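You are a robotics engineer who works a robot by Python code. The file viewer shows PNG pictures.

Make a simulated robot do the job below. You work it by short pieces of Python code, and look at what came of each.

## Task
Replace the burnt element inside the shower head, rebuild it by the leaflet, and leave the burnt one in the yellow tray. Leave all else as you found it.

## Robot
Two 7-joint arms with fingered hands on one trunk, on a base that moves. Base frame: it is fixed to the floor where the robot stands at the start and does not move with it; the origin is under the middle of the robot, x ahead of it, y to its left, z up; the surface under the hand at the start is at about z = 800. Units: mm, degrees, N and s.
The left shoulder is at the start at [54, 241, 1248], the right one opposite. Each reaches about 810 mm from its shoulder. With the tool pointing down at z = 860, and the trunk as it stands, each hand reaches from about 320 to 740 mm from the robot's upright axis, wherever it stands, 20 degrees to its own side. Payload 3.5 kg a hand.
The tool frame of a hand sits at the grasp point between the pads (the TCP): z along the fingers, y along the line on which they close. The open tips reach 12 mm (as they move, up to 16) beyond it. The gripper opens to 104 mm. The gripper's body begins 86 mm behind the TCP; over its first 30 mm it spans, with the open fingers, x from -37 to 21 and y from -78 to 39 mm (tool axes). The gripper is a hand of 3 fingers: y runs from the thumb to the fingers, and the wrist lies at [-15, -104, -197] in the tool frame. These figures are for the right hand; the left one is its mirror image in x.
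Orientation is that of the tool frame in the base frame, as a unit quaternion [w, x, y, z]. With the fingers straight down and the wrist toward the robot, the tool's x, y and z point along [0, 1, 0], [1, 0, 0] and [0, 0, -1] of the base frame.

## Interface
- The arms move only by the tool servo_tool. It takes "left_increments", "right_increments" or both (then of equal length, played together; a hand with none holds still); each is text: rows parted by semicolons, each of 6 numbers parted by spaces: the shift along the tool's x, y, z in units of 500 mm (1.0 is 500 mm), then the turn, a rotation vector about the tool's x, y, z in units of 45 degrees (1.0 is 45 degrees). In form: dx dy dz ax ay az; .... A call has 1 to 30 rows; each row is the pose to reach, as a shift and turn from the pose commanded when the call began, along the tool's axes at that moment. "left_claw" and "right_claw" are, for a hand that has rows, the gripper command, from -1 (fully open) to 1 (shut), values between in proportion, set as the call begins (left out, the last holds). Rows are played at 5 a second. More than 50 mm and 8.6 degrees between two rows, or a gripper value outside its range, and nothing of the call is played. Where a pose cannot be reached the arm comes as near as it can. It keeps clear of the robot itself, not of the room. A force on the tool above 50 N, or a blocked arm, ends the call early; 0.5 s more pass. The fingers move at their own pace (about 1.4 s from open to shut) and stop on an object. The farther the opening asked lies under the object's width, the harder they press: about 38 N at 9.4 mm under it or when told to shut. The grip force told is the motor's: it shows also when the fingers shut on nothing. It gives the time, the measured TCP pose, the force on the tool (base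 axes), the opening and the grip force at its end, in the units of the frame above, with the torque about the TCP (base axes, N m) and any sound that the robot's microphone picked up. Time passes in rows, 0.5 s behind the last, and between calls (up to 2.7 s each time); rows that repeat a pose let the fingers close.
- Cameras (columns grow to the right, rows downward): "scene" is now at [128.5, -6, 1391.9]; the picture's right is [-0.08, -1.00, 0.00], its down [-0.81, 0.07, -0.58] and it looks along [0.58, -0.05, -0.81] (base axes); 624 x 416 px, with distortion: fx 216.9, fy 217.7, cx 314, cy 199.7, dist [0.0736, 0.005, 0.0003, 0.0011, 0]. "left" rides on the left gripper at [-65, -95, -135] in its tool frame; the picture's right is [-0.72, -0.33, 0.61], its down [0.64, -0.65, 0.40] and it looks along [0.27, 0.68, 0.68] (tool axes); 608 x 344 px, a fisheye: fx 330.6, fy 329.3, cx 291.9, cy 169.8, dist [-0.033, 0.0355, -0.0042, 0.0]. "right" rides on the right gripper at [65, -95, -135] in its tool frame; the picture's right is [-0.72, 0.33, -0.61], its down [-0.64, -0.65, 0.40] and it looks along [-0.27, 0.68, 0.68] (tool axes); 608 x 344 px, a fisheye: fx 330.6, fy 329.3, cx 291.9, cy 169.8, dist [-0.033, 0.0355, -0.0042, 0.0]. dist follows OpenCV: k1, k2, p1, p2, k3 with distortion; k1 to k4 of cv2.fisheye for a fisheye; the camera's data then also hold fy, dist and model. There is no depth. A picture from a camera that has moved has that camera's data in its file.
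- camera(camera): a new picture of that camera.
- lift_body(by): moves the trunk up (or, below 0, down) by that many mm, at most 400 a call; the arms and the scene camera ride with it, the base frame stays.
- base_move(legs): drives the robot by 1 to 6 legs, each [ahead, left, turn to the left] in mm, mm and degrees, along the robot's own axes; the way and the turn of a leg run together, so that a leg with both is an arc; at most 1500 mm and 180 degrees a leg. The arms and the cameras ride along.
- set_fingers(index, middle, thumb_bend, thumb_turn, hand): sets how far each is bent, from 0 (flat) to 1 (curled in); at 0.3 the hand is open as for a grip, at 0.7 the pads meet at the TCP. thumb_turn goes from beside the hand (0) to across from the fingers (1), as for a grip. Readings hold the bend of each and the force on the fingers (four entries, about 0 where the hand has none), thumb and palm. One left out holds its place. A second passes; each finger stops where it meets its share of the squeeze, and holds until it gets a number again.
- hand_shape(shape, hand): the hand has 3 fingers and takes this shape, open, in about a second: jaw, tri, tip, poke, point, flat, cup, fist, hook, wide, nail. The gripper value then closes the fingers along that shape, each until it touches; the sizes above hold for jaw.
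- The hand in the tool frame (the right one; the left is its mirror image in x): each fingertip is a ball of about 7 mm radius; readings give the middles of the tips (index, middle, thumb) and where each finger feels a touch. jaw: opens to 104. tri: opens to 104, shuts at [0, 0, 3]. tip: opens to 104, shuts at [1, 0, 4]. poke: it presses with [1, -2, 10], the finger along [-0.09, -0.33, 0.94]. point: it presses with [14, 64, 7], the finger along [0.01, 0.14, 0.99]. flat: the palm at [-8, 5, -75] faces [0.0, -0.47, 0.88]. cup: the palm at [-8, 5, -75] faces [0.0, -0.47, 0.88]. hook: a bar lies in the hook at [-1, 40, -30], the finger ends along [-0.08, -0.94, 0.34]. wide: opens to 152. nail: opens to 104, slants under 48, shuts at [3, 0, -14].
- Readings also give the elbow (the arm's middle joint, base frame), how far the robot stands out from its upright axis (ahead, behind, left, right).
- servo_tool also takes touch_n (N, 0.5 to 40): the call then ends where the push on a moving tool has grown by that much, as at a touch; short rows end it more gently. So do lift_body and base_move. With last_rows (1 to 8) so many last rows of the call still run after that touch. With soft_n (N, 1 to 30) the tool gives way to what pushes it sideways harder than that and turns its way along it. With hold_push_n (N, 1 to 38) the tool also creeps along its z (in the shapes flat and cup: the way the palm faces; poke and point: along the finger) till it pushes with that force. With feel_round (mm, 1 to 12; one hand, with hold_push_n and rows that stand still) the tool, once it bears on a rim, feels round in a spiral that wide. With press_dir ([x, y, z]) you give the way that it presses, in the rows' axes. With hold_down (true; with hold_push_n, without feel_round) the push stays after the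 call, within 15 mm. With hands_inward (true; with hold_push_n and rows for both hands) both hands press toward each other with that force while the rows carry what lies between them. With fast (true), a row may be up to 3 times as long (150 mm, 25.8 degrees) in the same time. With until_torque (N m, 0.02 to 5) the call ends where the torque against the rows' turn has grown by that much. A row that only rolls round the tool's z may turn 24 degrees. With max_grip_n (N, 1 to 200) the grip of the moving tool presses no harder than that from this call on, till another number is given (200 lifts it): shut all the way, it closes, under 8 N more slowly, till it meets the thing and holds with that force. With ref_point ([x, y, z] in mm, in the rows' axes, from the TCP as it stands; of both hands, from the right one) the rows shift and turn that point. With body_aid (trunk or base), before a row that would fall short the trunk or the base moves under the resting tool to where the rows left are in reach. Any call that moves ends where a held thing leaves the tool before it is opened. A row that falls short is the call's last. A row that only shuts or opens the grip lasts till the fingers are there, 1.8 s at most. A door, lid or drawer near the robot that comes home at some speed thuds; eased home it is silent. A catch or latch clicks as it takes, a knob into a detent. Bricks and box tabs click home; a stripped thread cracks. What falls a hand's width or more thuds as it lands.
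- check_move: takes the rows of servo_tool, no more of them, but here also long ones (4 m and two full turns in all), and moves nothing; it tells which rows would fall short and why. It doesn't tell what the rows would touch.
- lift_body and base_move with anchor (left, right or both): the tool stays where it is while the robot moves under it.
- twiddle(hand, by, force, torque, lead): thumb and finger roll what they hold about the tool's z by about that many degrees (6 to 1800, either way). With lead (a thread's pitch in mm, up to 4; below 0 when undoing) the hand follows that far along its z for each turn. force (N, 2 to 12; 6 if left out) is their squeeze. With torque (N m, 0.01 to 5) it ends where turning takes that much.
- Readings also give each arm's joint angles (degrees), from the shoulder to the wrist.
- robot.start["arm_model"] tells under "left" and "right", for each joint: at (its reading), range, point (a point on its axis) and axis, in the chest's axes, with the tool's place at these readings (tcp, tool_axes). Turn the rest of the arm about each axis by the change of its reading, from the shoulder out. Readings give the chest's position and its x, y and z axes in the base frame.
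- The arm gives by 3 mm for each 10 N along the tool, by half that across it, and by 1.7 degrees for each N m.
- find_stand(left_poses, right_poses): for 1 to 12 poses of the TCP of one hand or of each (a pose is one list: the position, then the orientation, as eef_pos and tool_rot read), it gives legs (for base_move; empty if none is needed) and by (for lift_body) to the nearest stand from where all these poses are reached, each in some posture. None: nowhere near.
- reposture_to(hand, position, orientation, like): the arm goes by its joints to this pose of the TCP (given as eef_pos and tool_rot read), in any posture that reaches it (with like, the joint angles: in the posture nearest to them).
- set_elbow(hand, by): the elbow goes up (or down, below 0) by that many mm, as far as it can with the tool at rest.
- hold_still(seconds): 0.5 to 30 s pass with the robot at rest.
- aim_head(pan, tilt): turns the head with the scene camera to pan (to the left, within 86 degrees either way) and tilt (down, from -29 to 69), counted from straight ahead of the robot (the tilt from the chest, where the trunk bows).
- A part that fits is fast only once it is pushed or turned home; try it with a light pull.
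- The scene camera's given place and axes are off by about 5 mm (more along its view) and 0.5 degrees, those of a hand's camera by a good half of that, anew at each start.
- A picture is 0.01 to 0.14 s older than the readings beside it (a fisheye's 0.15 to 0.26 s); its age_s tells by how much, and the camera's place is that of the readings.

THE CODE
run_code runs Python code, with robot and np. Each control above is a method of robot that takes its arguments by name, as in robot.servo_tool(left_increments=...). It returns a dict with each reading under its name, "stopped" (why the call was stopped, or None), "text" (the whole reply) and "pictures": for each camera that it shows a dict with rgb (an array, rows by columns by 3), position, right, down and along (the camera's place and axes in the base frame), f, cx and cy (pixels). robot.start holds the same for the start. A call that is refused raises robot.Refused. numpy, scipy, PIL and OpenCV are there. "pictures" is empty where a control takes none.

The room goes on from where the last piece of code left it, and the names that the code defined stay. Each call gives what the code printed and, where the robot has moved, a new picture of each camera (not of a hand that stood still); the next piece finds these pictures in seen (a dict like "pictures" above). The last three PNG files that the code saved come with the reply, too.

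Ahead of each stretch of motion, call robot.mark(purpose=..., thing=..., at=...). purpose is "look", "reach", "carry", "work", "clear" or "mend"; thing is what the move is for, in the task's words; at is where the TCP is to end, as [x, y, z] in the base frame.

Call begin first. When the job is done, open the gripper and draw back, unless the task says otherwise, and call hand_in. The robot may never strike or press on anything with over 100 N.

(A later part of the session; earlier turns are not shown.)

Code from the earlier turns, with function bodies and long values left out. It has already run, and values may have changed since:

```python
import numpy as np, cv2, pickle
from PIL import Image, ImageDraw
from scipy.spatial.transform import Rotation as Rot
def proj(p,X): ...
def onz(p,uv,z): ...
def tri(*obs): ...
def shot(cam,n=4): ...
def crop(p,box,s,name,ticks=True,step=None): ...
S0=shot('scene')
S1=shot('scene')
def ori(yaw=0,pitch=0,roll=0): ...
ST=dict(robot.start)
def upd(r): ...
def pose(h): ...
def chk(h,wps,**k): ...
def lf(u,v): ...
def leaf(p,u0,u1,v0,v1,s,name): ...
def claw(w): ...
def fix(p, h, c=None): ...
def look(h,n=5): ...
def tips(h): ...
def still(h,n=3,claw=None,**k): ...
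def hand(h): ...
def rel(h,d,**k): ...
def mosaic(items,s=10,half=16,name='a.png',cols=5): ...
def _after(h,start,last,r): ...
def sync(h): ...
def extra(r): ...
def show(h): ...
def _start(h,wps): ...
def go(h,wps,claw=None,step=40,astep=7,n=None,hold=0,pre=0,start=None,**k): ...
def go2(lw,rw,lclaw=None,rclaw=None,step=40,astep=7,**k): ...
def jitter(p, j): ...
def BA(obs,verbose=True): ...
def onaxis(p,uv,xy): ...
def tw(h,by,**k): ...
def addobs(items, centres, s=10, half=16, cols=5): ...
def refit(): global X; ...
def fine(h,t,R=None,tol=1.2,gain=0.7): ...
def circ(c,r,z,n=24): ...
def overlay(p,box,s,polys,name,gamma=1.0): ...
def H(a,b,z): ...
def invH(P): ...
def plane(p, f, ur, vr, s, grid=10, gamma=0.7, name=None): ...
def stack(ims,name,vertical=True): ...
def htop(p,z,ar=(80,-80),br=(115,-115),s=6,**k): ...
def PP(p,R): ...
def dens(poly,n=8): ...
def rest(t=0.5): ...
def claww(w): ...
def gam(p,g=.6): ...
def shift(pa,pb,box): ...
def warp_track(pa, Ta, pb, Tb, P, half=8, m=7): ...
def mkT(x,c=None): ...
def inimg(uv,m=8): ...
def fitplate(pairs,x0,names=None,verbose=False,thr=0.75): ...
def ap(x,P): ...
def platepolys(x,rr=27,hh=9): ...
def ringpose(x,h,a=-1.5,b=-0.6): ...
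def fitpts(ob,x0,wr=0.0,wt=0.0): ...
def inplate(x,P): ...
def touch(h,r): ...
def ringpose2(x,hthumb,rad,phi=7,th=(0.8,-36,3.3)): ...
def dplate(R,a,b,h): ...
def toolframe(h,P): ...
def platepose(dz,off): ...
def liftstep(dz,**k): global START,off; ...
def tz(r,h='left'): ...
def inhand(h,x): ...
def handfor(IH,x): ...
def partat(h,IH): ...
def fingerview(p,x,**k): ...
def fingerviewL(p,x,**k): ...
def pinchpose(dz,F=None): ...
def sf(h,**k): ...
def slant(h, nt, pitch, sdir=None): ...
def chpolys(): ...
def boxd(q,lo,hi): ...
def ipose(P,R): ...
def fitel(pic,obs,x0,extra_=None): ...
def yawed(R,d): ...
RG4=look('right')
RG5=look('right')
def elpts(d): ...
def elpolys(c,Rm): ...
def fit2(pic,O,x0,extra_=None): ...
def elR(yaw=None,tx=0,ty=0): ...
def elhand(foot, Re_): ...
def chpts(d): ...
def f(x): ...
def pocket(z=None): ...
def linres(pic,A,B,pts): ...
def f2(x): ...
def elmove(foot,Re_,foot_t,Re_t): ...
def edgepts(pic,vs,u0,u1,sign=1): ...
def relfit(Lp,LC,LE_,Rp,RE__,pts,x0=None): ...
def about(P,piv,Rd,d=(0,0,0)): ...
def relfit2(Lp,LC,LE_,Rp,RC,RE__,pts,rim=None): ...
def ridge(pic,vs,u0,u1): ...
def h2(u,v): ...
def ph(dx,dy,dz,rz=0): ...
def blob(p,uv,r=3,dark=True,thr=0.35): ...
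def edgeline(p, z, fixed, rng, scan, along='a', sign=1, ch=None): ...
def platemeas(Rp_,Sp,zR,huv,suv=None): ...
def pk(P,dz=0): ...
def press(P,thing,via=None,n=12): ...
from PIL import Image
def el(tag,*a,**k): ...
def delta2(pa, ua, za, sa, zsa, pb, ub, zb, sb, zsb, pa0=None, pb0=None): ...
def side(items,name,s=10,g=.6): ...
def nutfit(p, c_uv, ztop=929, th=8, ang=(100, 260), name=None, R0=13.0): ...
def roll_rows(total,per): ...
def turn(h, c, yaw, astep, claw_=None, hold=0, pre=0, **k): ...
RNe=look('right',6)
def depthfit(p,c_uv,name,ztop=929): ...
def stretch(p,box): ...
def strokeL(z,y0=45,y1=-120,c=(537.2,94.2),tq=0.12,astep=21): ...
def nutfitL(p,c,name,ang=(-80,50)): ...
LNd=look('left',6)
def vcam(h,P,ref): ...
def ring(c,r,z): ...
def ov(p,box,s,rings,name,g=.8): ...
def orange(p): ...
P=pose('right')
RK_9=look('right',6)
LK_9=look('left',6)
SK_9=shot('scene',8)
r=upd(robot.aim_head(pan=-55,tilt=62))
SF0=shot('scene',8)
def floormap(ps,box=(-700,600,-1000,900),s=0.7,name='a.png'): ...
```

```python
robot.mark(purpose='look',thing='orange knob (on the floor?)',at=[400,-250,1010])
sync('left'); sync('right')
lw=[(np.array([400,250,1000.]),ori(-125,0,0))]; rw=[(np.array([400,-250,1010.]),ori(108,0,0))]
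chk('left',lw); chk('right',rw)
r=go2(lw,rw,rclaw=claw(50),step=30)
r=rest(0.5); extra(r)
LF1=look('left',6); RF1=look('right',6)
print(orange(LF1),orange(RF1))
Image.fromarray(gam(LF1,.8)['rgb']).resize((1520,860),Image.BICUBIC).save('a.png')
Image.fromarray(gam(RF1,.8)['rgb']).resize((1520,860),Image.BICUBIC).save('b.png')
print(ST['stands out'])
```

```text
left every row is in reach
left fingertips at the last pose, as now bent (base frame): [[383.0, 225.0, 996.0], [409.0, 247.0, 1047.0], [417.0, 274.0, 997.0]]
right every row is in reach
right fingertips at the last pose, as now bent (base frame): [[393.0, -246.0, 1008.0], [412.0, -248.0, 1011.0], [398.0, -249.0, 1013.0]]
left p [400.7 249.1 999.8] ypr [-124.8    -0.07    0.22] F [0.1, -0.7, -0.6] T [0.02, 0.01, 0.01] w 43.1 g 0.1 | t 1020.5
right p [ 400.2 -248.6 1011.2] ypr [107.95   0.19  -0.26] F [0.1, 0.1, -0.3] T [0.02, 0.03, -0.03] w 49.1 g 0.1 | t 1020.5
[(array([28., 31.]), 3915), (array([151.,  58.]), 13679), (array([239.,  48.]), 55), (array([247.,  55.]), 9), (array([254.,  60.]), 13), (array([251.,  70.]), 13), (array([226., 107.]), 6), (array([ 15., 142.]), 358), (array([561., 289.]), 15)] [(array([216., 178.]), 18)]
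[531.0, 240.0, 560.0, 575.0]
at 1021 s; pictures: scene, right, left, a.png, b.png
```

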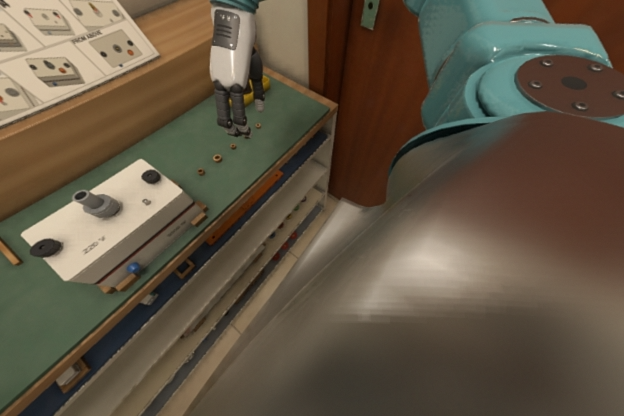

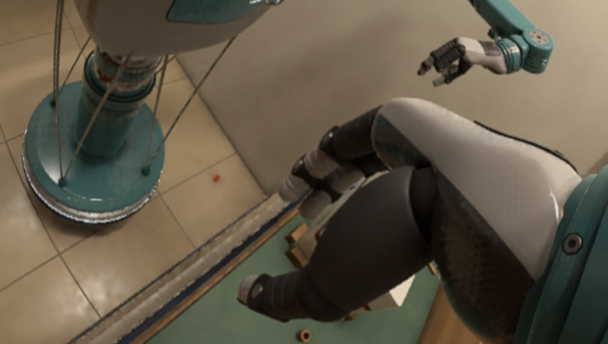

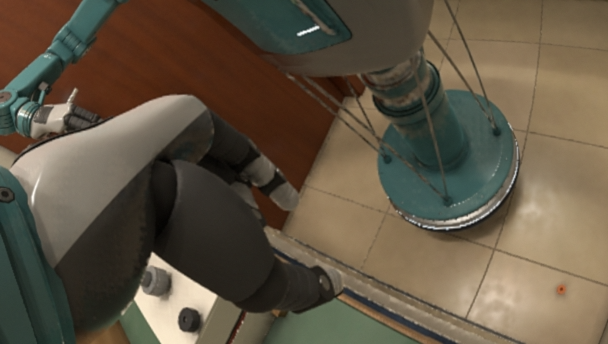

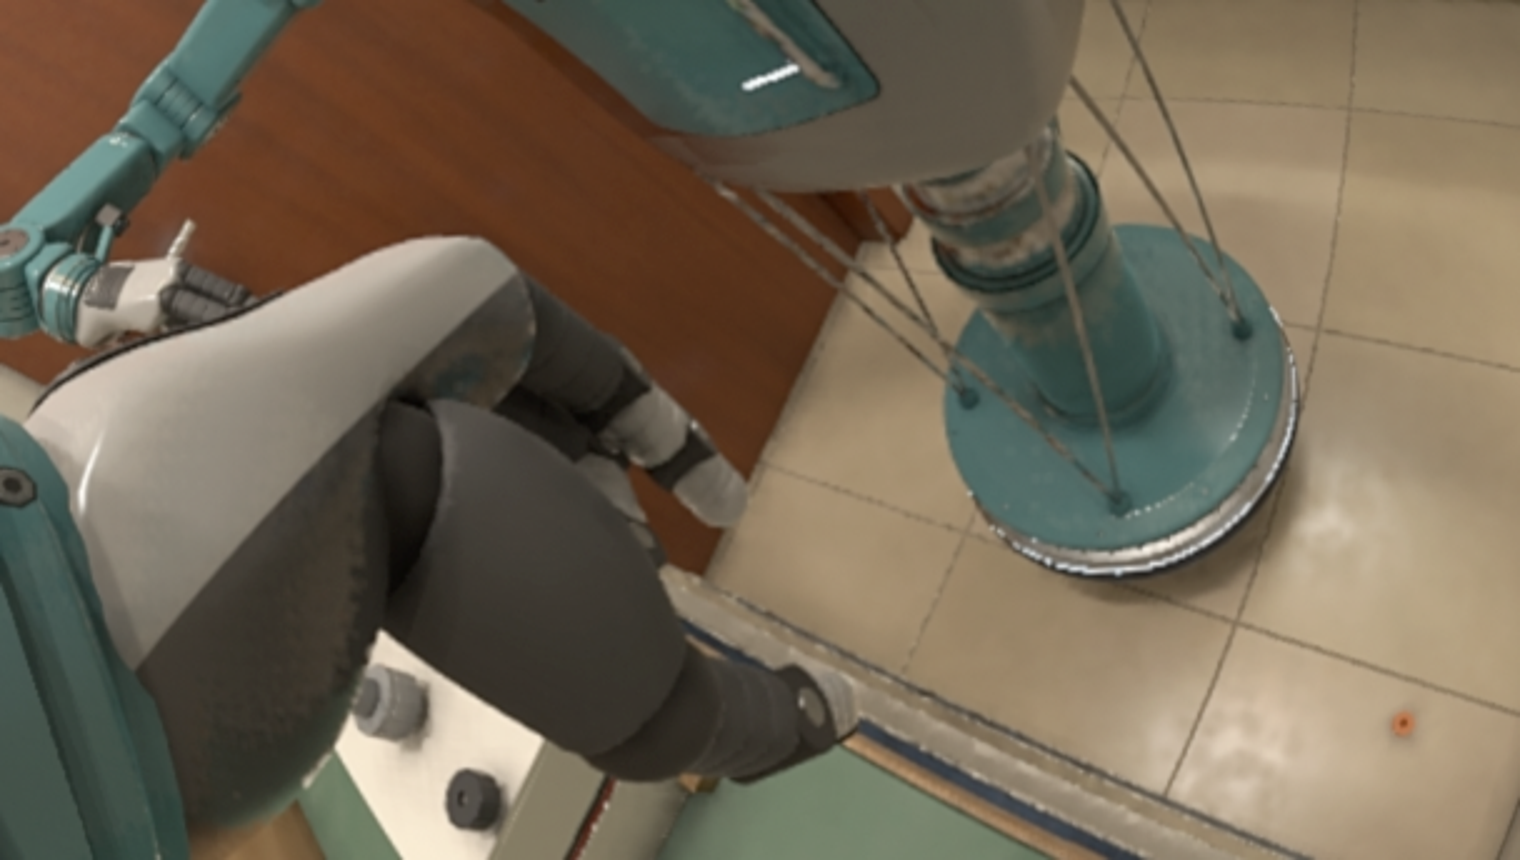

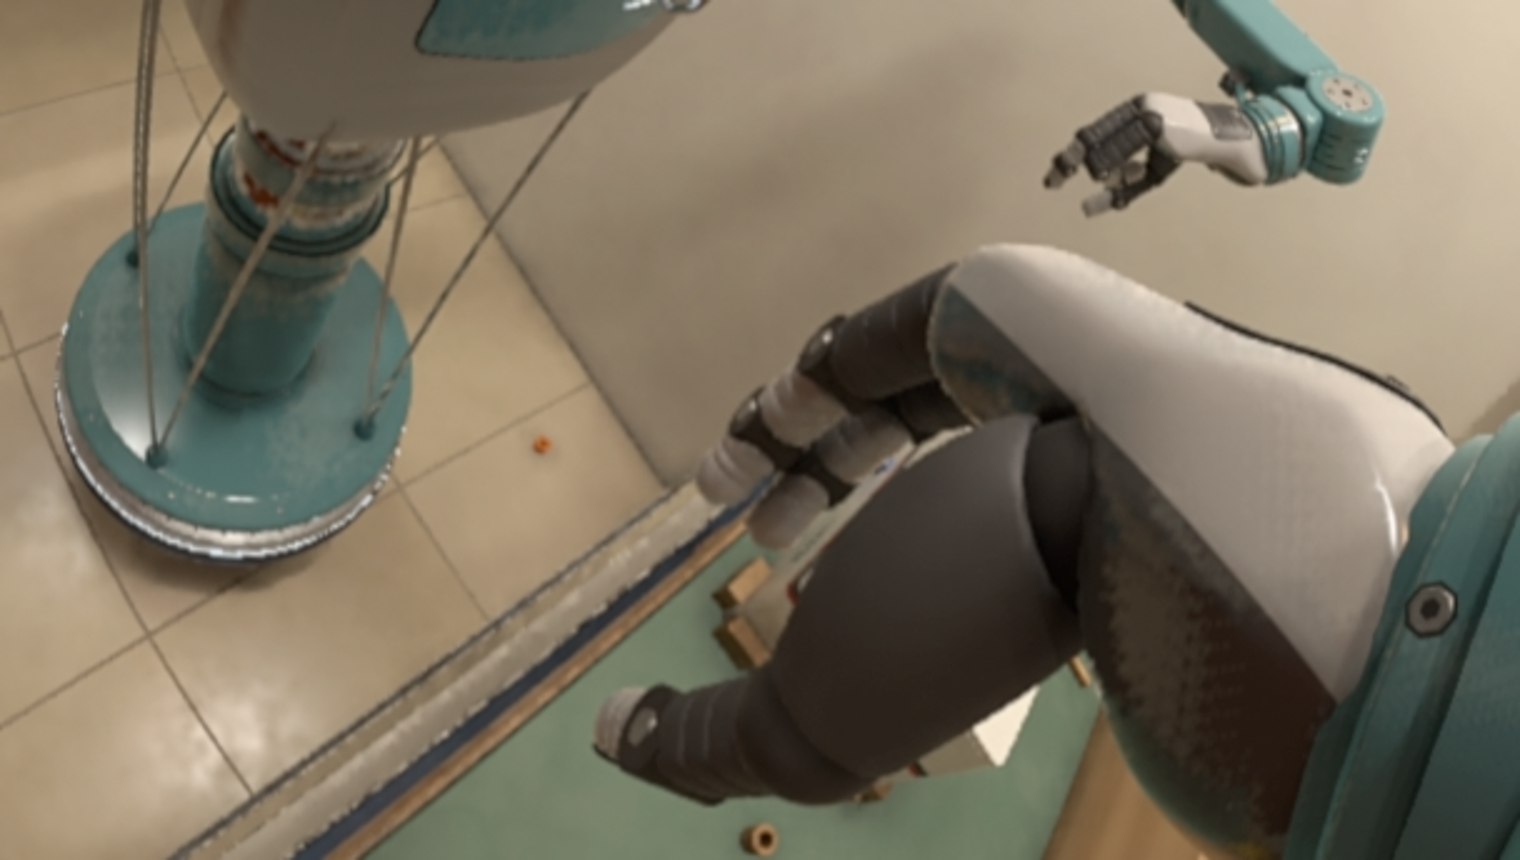

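```python
side([(LF1,(561,289),12),(RF1,(216,178),12)],'a.png',s=9,g=.9)
K,e=tri((LF1,(561.1,289.2)),(RF1,(216.3,177.8))); print(K,e,onz(LF1,(561.1,289.2),20),onz(RF1,(216.3,177.8),12))
print('wall',onz(RF1,(236,153),0),onz(RF1,(180,62),0),onz(RF1,(266,194),0),onz(LF1,(600,330),0))
def quat(R):
    q=Rot.from_matrix(R).as_quat(); return [float(q[3]),float(q[0]),float(q[1]),float(q[2])]
for z in (15,):
  for yaw,pit in ((0,0),(45,0),(90,0),(-45,0),(0,30),(0,-30),(60,30),(60,-30)):
    R_=ori(yaw,pit,0); ps=[[float(K[0]),float(K[1]),z]+quat(R_)]
    for h in ('left','right'):
        rr=robot.find_stand(**{h+'_poses':ps}); print(h,yaw,pit,np.round(R_[:,2],2),rr['text'][:260].replace('\n',' | '))
am=robot.start['arm_model']; print(am['left'])
```

```text
[273.6  469.54   4.5 ] [1.58 1.58] [276.9 468.   20. ] [272.64 464.31  12.  ]
wall [224.14 646.2    0.  ] [-321.27  683.36    0.  ] [458.91 648.88   0.  ] [358.23 638.47   0.  ]
left 0 0 [ 0.  0. -1.] legs: None | by: None
right 0 0 [ 0.  0. -1.] legs: None | by: None
left 45 0 [ 0.  0. -1.] legs: None | by: None
right 45 0 [ 0.  0. -1.] legs: None | by: None
left 90 0 [ 0.  0. -1.] legs: None | by: None
right 90 0 [ 0.  0. -1.] legs: None | by: None
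left -45 0 [ 0.  0. -1.] legs: None | by: None
right -45 0 [ 0.  0. -1.] legs: None | by: None
left 0 30 [ 0.5   0.   -0.87] legs: None | by: None
right 0 30 [ 0.5   0.   -0.87] legs: None | by: None
left 0 -30 [-0.5   0.   -0.87] legs: None | by: None
right 0 -30 [-0.5   0.   -0.87] legs: None | by: None
left 60 30 [ 0.25  0.43 -0.87] legs: None | by: None
right 60 30 [ 0.25  0.43 -0.87] legs: None | by: None
left 60 -30 [-0.25 -0.43 -0.87] legs: None | by: None
right 60 -30 [-0.25 -0.43 -0.87] legs: None | by: None
{'at': [17.18, 5.81, -17.5, 138.53, -2.54, -112.72, 17.28], 'range': [[-66.0, 170.0], [-23.0, 147.0], [-147.0, 147.0], [2.0, 144.0], [-164.0, 164.0], [-115.0, 115.0], [-172.0, 172.0]], 'point': [[20.0, 173.5, 0.0], [20.0, 240.5, 0.0], [46.6, 249.7, -86.0], [135.1, 262.5, -279.4], [195.1, 233.5, -213.7], [268.8, 181.7, -47.2], [305.9, 181.7, -87.8]], 'axis': [[0.0, -1.0, 0.0], [0.9554, 0.0, 0.2954], [-0.2939, -0.1012, 0.9505], [-0.2587, -0.9488, -0.1811], [-0.3892, 0.274, -0.8795], [-0.2192, -0.9549, -0.2004], [-0.6749, 0.0001, 0.7379]], 'slides': [False, False, False, False, False, False, False], 'tcp': [391.5, 166.6, -233.7], 'tool_axes': [[0.0001, 1.0, 0.0], [0.9955, -0.0001, 0.0949], [0.0949, 0.0, -0.9955]]}
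at 1021 s; pictures: scene, a1.png, a.png
```

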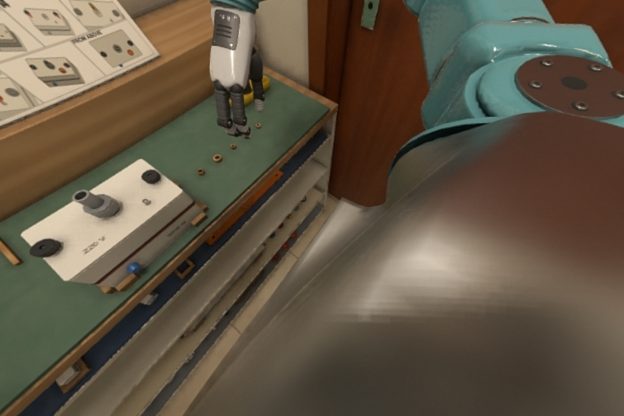

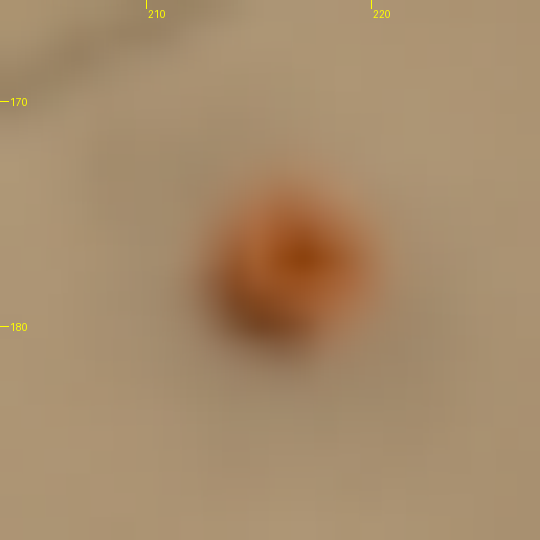

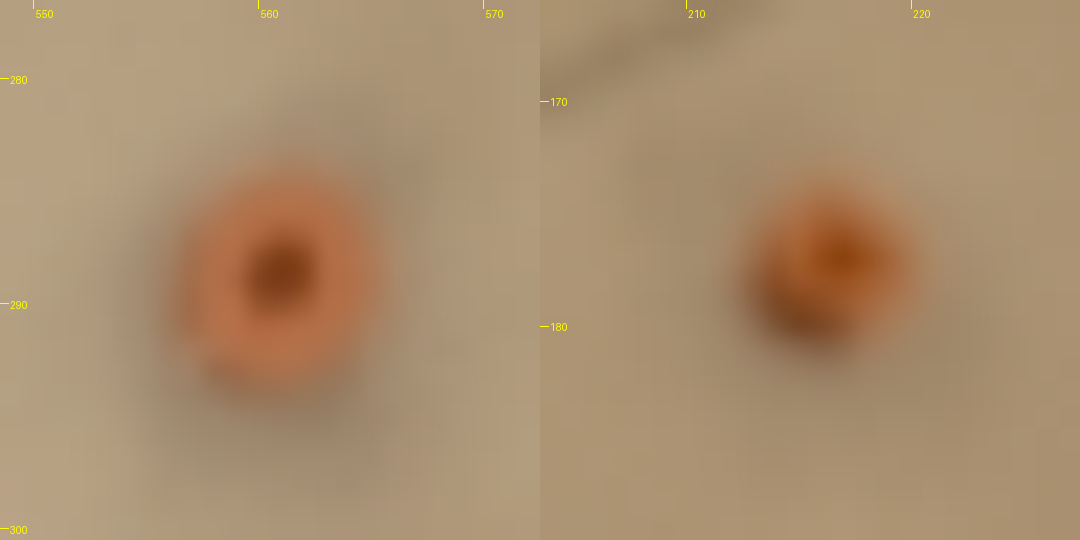

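```python
def fk(h,q):
    m=am[h]; T=np.eye(4); pts=[]
    for i in range(7):
        a=np.array(m['axis'][i]); a=a/np.linalg.norm(a); p=np.array(m['point'][i]); R_=Rot.from_rotvec(a*np.radians(q[i]-m['at'][i])).as_matrix()
        pts.append(T[:3,:3]@p+T[:3,3]); Ti=np.eye(4); Ti[:3,:3]=R_; Ti[:3,3]=p-R_@p; T=T@Ti
    return T[:3,:3]@np.array(m['tcp'])+T[:3,3],T[:3,:3]@np.array(m['tool_axes']).T,np.array(pts)
from scipy.optimize import minimize
def lowest(h,off,pitch):
    Rc=Rot.from_euler('y',pitch,degrees=True).as_matrix(); best=None
    rng=np.random.default_rng(0); B=np.array(am[h]['range'])
    for k in range(12):
        q0=B[:,0]+(B[:,1]-B[:,0])*rng.uniform(.3,.7,7)
        s=minimize(lambda q:(Rc@(fk(h,q)[0]+fk(h,q)[1]@off))[2],q0,bounds=B,method='L-BFGS-B')
        if best is None or s.fun<best.fun: best=s
    return best.fun,best.x
for off in ((0,0,0),(0,0,10),(-10,106,-19),(-14,64,7)):
    print(off,lowest('left',np.array(off,float),22))
# tool orientation with the wrist straight above the TCP
wv=np.array([15,-104,-197.]); wv/=np.linalg.norm(wv)
def hang(yaw,v=wv):
    R0=ori(0,0,0); a=R0@v; ax=np.cross(a,[0,0,1]); Rr=Rot.from_rotvec(ax/np.linalg.norm(ax)*np.arccos(a[2])).as_matrix()
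    return yawed(Rr@R0,yaw)
for z in (200,160,130,110,100,90,80,60,40):
    out=[]
    for yaw in (0,-90,90):
        rr=robot.find_stand(left_poses=[[275.,468.,z]+quat(hang(yaw))]); out.append(rr['text'][:70].replace('\n',' '))
    print(z,out)
```

```text
(0, 0, 0) (np.float64(-814.0925174211916), array([ 16.79,  -1.58,  16.79,  11.34,  60.5 ,   5.56, -54.43]))
(0, 0, 10) (np.float64(-822.9580271692461), array([ 16.68,  -1.19,  12.54,  11.34,  60.37,   6.73, -48.12]))
(-10, 106, -19) (np.float64(-867.3047692722638), array([  17.89,   -3.58,   41.03,   11.32,  -79.27,   11.4 , -132.55]))
(-14, 64, 7) (np.float64(-856.7275695929004), array([  16.66,   -1.07,   11.29,   11.34,   74.95,    2.12, -169.06]))
200 ['legs: [[75.0, 150.0, 0.0]] by: -200.0', 'legs: [[75.0, 150.0, 0.0]] by: -200.0', 'legs: [[75.0, 150.0, 0.0]] by: -200.0']
160 ['legs: None by: None', 'legs: None by: None', 'legs: None by: None']
130 ['legs: None by: None', 'legs: None by: None', 'legs: None by: None']
110 ['legs: None by: None', 'legs: None by: None', 'legs: None by: None']
100 ['legs: None by: None', 'legs: None by: None', 'legs: None by: None']
90 ['legs: None by: None', 'legs: None by: None', 'legs: None by: None']
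80 ['legs: None by: None', 'legs: None by: None', 'legs: None by: None']
60 ['legs: None by: None', 'legs: None by: None', 'legs: None by: None']
40 ['legs: None by: None', 'legs: None by: None', 'legs: None by: None']
at 1021 s; pictures: scene
```

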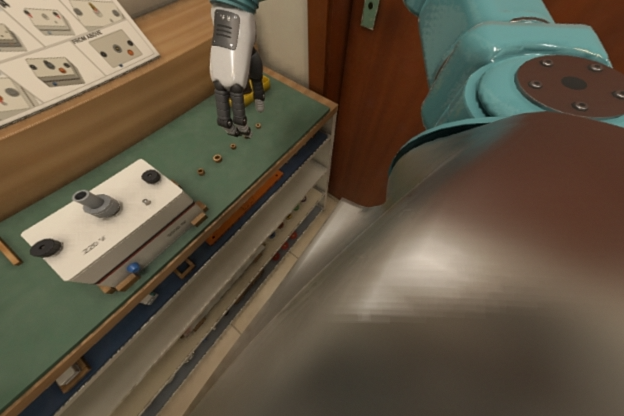

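```python
pics={k:v for k,v in globals().items() if isinstance(v,dict) and 'rgb' in v and 'position' in v and 'along' in v}
res=[]
for k,v in pics.items():
    X=np.array([690,-455,825.]); d=X-v['position']; uv=proj(v,X)
    if d@np.array(v['along'])>0 and 0<uv[0]<v['rgb'].shape[1] and 0<uv[1]<v['rgb'].shape[0]:
        a=v['rgb'].astype(float); m=(a[...,0]>110)&(a[...,1]>90)&(a[...,2]<0.3*a[...,1]); res.append((int(m.sum()),k,np.round(uv),round(np.linalg.norm(d))))
res.sort(key=lambda t:-t[0]); print(res[:12])
for (n_,k,uv,d),nm in zip(res[:3],'abc'): Image.fromarray(gam(pics[k],.8)['rgb']).resize((1216,688),Image.BICUBIC).save(nm+'.png')
print(list(pics.keys()))
```

```text
[(10726, 'RG4', array([232., 276.]), 219), (9559, 'RG5', array([263., 270.]), 187), (9458, 'RG6', array([264., 272.]), 186), (2774, 'R17', array([390., 322.]), 493), (1550, 'R3', array([380., 339.]), 585), (1472, 'RN8', array([430., 307.]), 558), (1113, 'SE1', array([437., 272.]), 843), (1034, 'SM9', array([436., 272.]), 845), (1031, 'SE0', array([436., 272.]), 845), (1031, 'SM3', array([436., 272.]), 845), (1026, 'SM0', array([436., 272.]), 845), (1024, 'SM1', array([436., 272.]), 846)]
['v', 'S0', 'L0', 'S1', 'p', 'R1', 'L1', 'S2', 'R2', 'S3', 'R3', 'R4', 'R5', 'R6', 'R7', 'R8', 'R9', 'R10', 'R11', 'R12', 'R13', 'R14', 'R15', 'R16', 'L2', 'R17', 'L3', 'L4', 'L5', 'L6', 'L7', 'L8', 'R18', 'L9', 'RC0', 'LC0', 'RC1', 'LC1', 'RC2', 'LC2', 'S4', 'RC3', 'RC4', 'LP0', 'S5', 'RC5', 'RP1', 'LP1', 'RP2', 'LP2', 'LP3', 'RP3', 'LQ0', 'RQ0', 'LQ1', 'RQ1', 'LQ2', 'RQ2', 'LQ3', 'RQ3', 'L', 'LQ4', 'RE0', 'SE0', 'LM0', 'RM0', 'SM0', 'LM1', 'RM1', 'SM1', 'LM2', 'RM2', 'LM3', 'SM3', 'RM3', 'LM4', 'LM5', 'RM5', 'LM6', 'RM6', 'LM7', 'RM7', 'LM8', 'RM8', 'Lx', 'LM9', 'RM9', 'SM9', 'LN0', 'RN0', 'LN1', 'RN1', 'LN2', 'RN2',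 'LN3', 'LN4', 'RN4', 'SN4', 'L9f', 'L1f', 'L6f', 'pl', 'LN5', 'SN5', 'RN5', 'LN6', 'SN6', 'LN7', 'LN8', 'LN9', 'LE0', 'RE1', 'SE1', 'CT', 'RE2', 'RE3', 'LF1', 'CTL', 'RE4', 'pr', 'LF2', 'q', 'RF0', 'RF1', 'RF2', 'RF3', 'RF4', 'RF5', 'RF6', 'p_', 'SF', 'RF7', 'LF3', 'RF8', 'LF4', 'RF9', 'RG0', 'RG1', 'RG2', 'LG0', 'RG3', 'RG4', 'LG1', 'SG', 'RG5', 'RG6', 'LG2', 'RG7', 'SG1', 'LG3', 'LG4', 'LG5', 'SG2', 'LG6', 'RG8', 'LG7', 'RG9', 'LG8', 'RH0', 'LG9', 'RH1', 'pic', 'LH0', 'RH2', 'LH1', 'RH3', 'SG3', 'RH4', 'LH2', 'RH5', 'RH6', 'RH7', 'LH3', 'RH8', 'RH9', 'LI0', 'RI0', 'SI0', 'LI1', 'LI2', 'LI3', 'LI4', 'LI5', 'RI1', 'SI1', 'LI6', 'RI2', 'SI2', 'LI7', 'RI3', 'SI3', 'LI8', 'RI4', 'SI4', 'LI9', 'RI5', 'SI5', 'LJ0', 'RI6', 'SI6', 'LJ1', 'RI7', 'SI7', 'LJ2', 'RI8', 'SI8', 'LJ3', 'RI9', 'RJ0', 'LJ4', 'RJ1', 'RK0', 'LK0', 'SK0', 'RK1', 'RK2', 'RK3', 'LK1', 'RK4', 'LK2', 'SK1', 'LK3', 'RK5', 'RK6', 'LK4', 'SK2', 'RK7', 'LK5', 'SK3', 'RK8', 'LK6', 'SK4', 'RK9', 'LK7', 'SK5', 'SN0', 'RN3', 'SN1', 'SN2', 'SN3', 'RN6', 'RN7', 'RN8', 'RN9', 'SN7', 'RNa', 'RNb', 'RNc', 'RNd', 'RNe', 'RNf', 'RNg', 'RNh', 'RNi', 'RNj', 'RNk', 'RNl', 'RK_0', 'SN8', 'SN9', 'SNa', 'LNa', 'LNb', 'LNc', 'LNd', 'LNe', 'LNf', 'SNb', 'RT0', 'RT1', 'RT2', 'RT3', 'RK_1', 'SNc', 'RK_2', 'RK_3', 'RK_4', 'LK_4', 'SK_4', 'RK_5', 'LK_5', 'SK_5', 'RK_6', 'LK_6', 'RK_7', 'LK_7', 'RK_8', 'LK_8', 'SK_8', 'RK_9', 'LK_9', 'SK_9', 'SF0']
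at 1021 s; pictures: a.png, b.png, c.png
```

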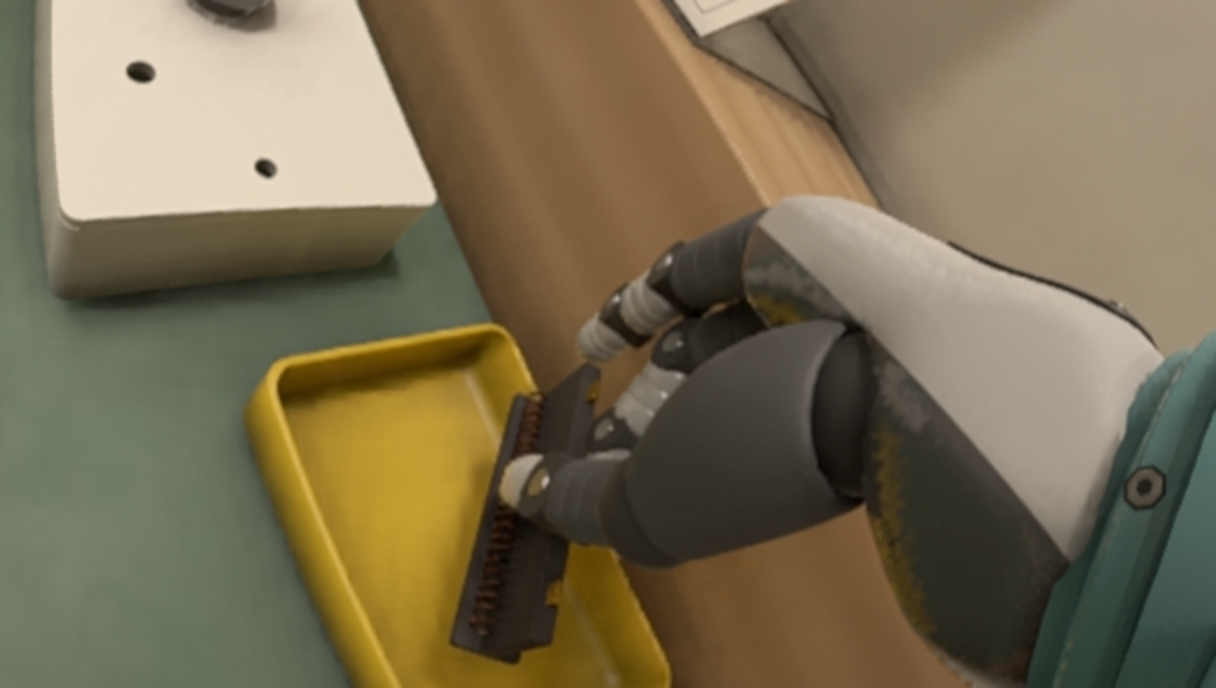

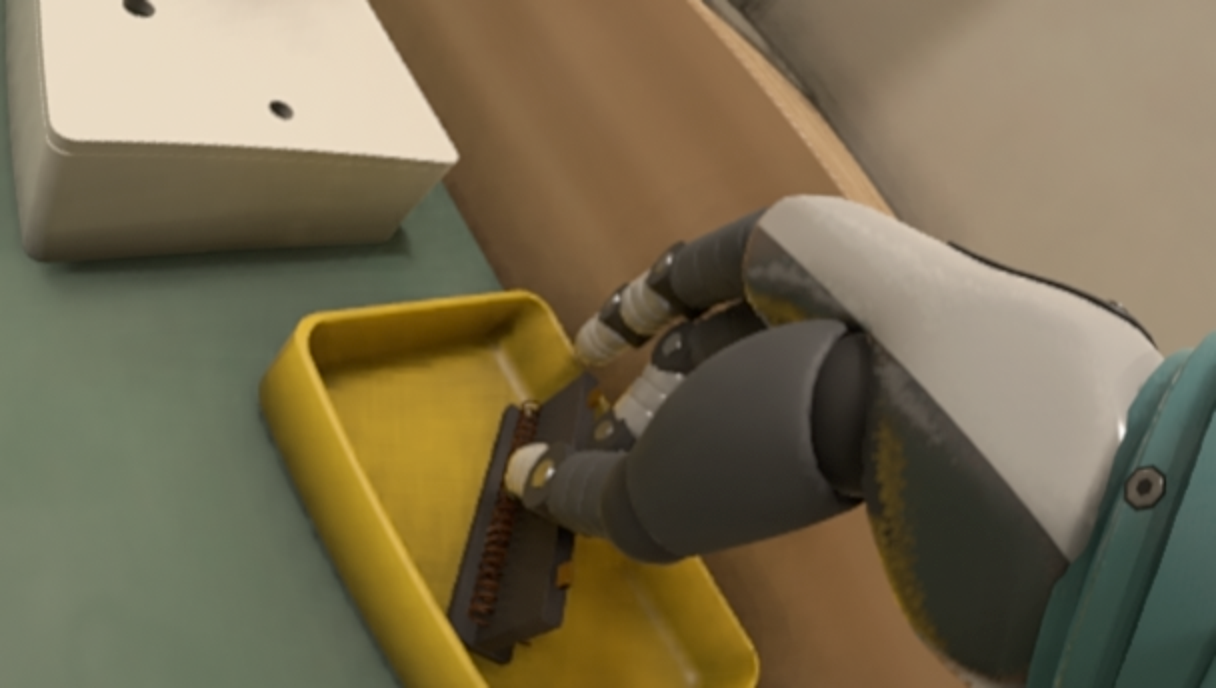

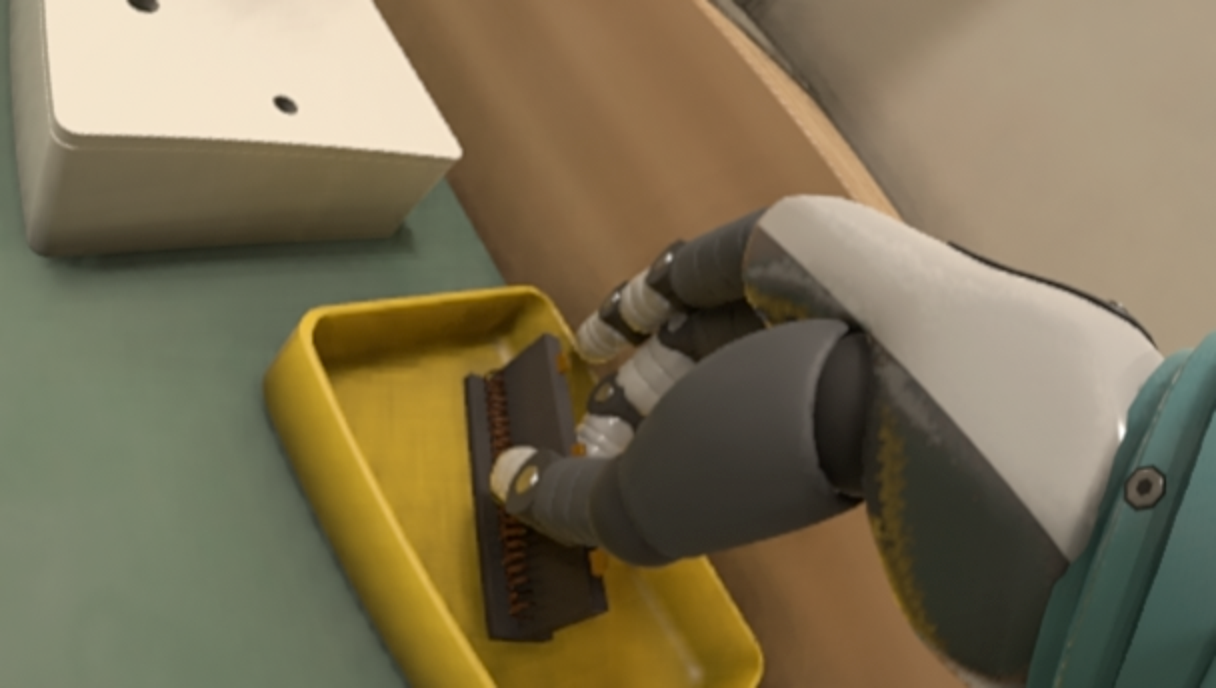

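```python
Image.fromarray(gam(S0,.8)['rgb']).resize((1560,1040),Image.BICUBIC).save('a.png')
Image.fromarray(gam(S1,.8)['rgb']).resize((1560,1040),Image.BICUBIC).save('b.png')
SF1=shot('scene',16)
crop(gam(SF1,.6),(0,130,350,416),4.4,'c.png',step=20)
```

```text
at 1021 s; pictures: a.png, b.png, c.png
```

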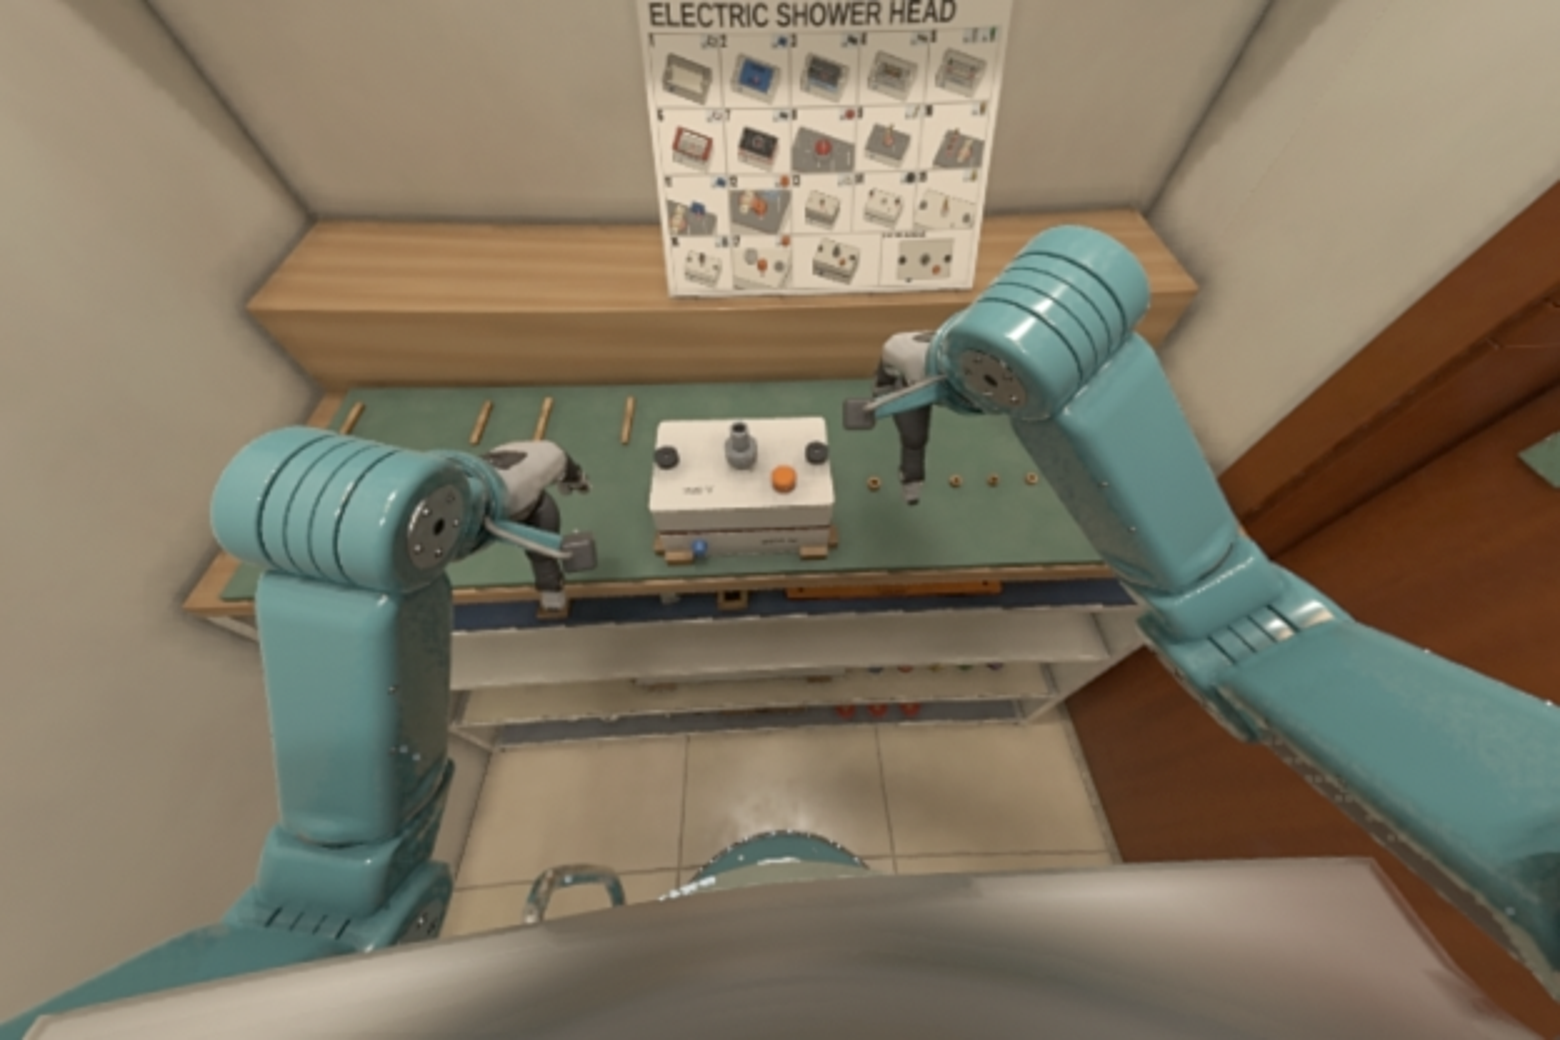

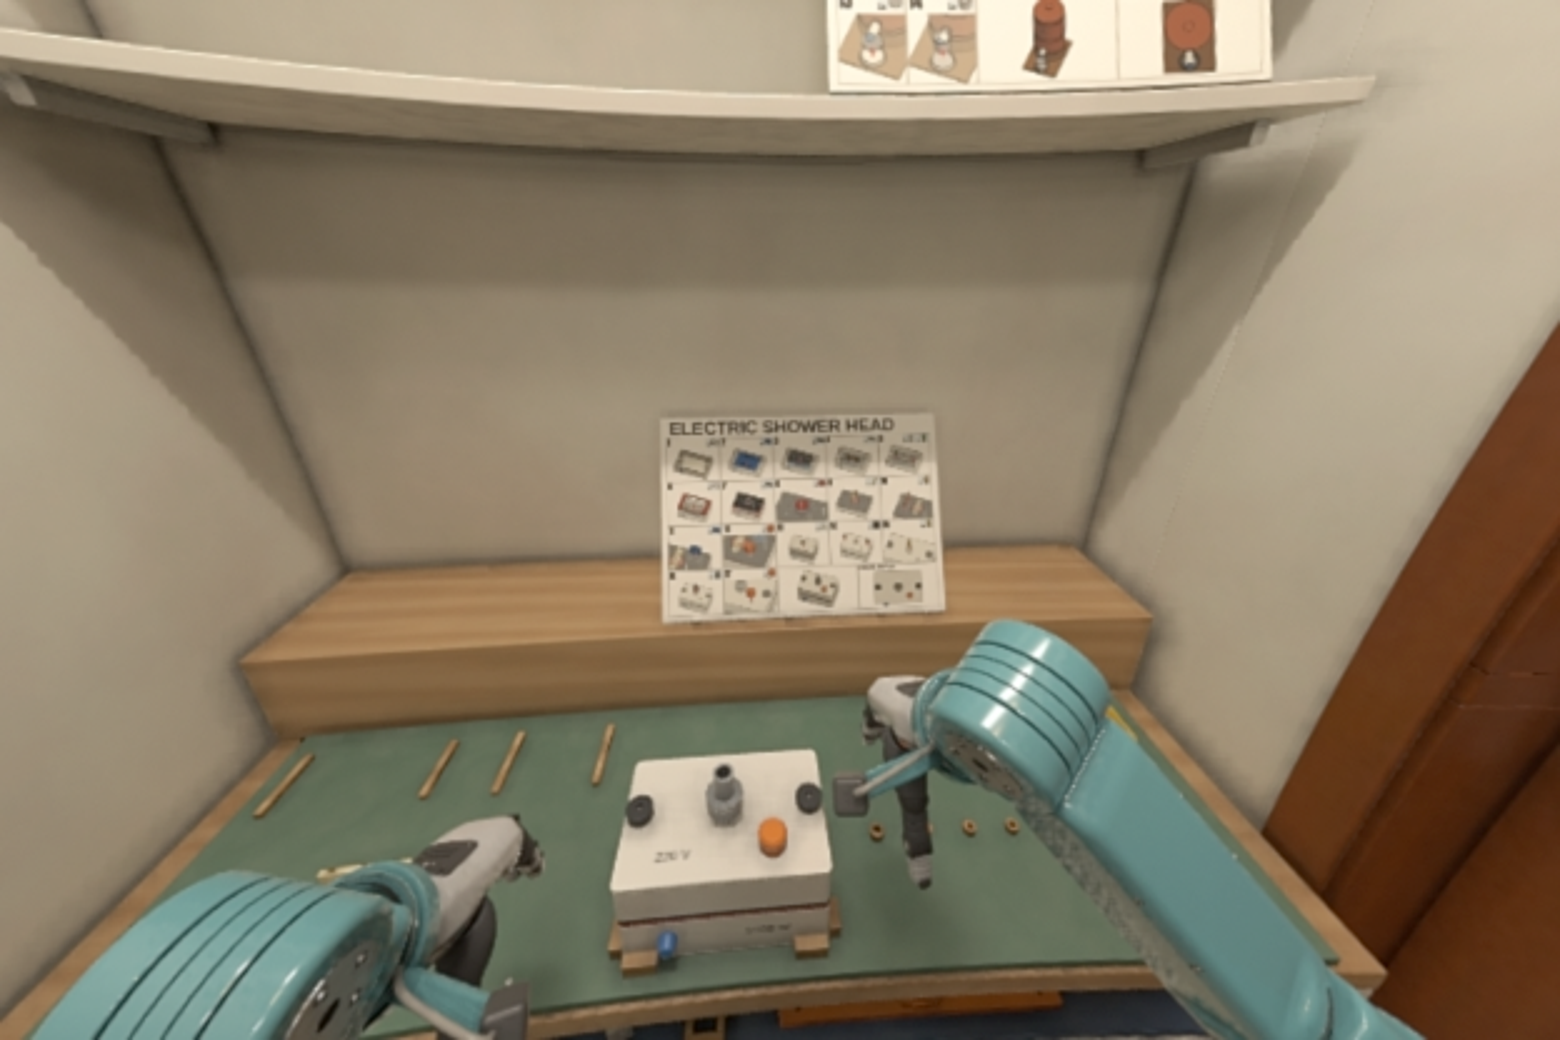

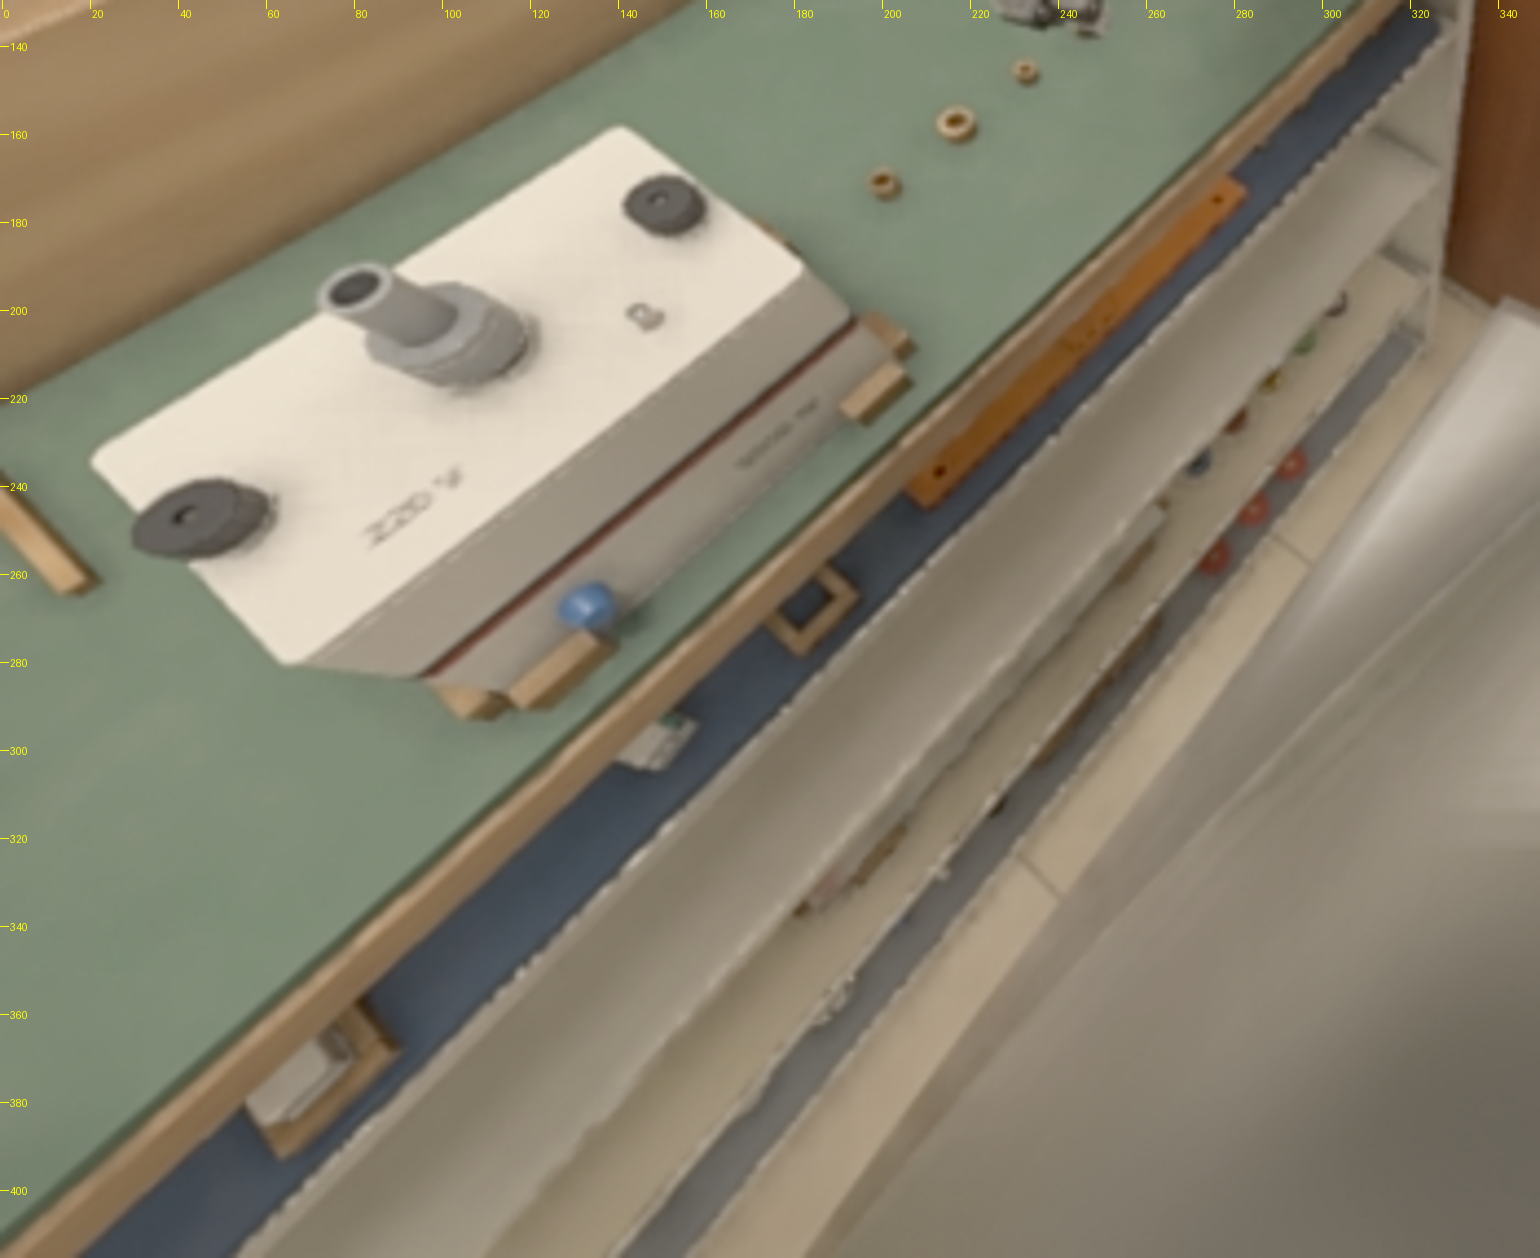

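```python
crop(gam(RG5,.8),(120,130,400,344),5.2,'a.png',step=10)
crop(gam(SF0,.8),(205,58,280,115),16,'b.png',step=5)
crop(gam(LF1,.6),(365,70,535,250),6,'c.png',step=10)
print(RG5['position'],RG4['position'])
```

```text
[ 556.1  -445.13  955.26] [ 561.88 -440.36 1002.4 ]
at 1021 s; pictures: a.png, b.png, c.png
```

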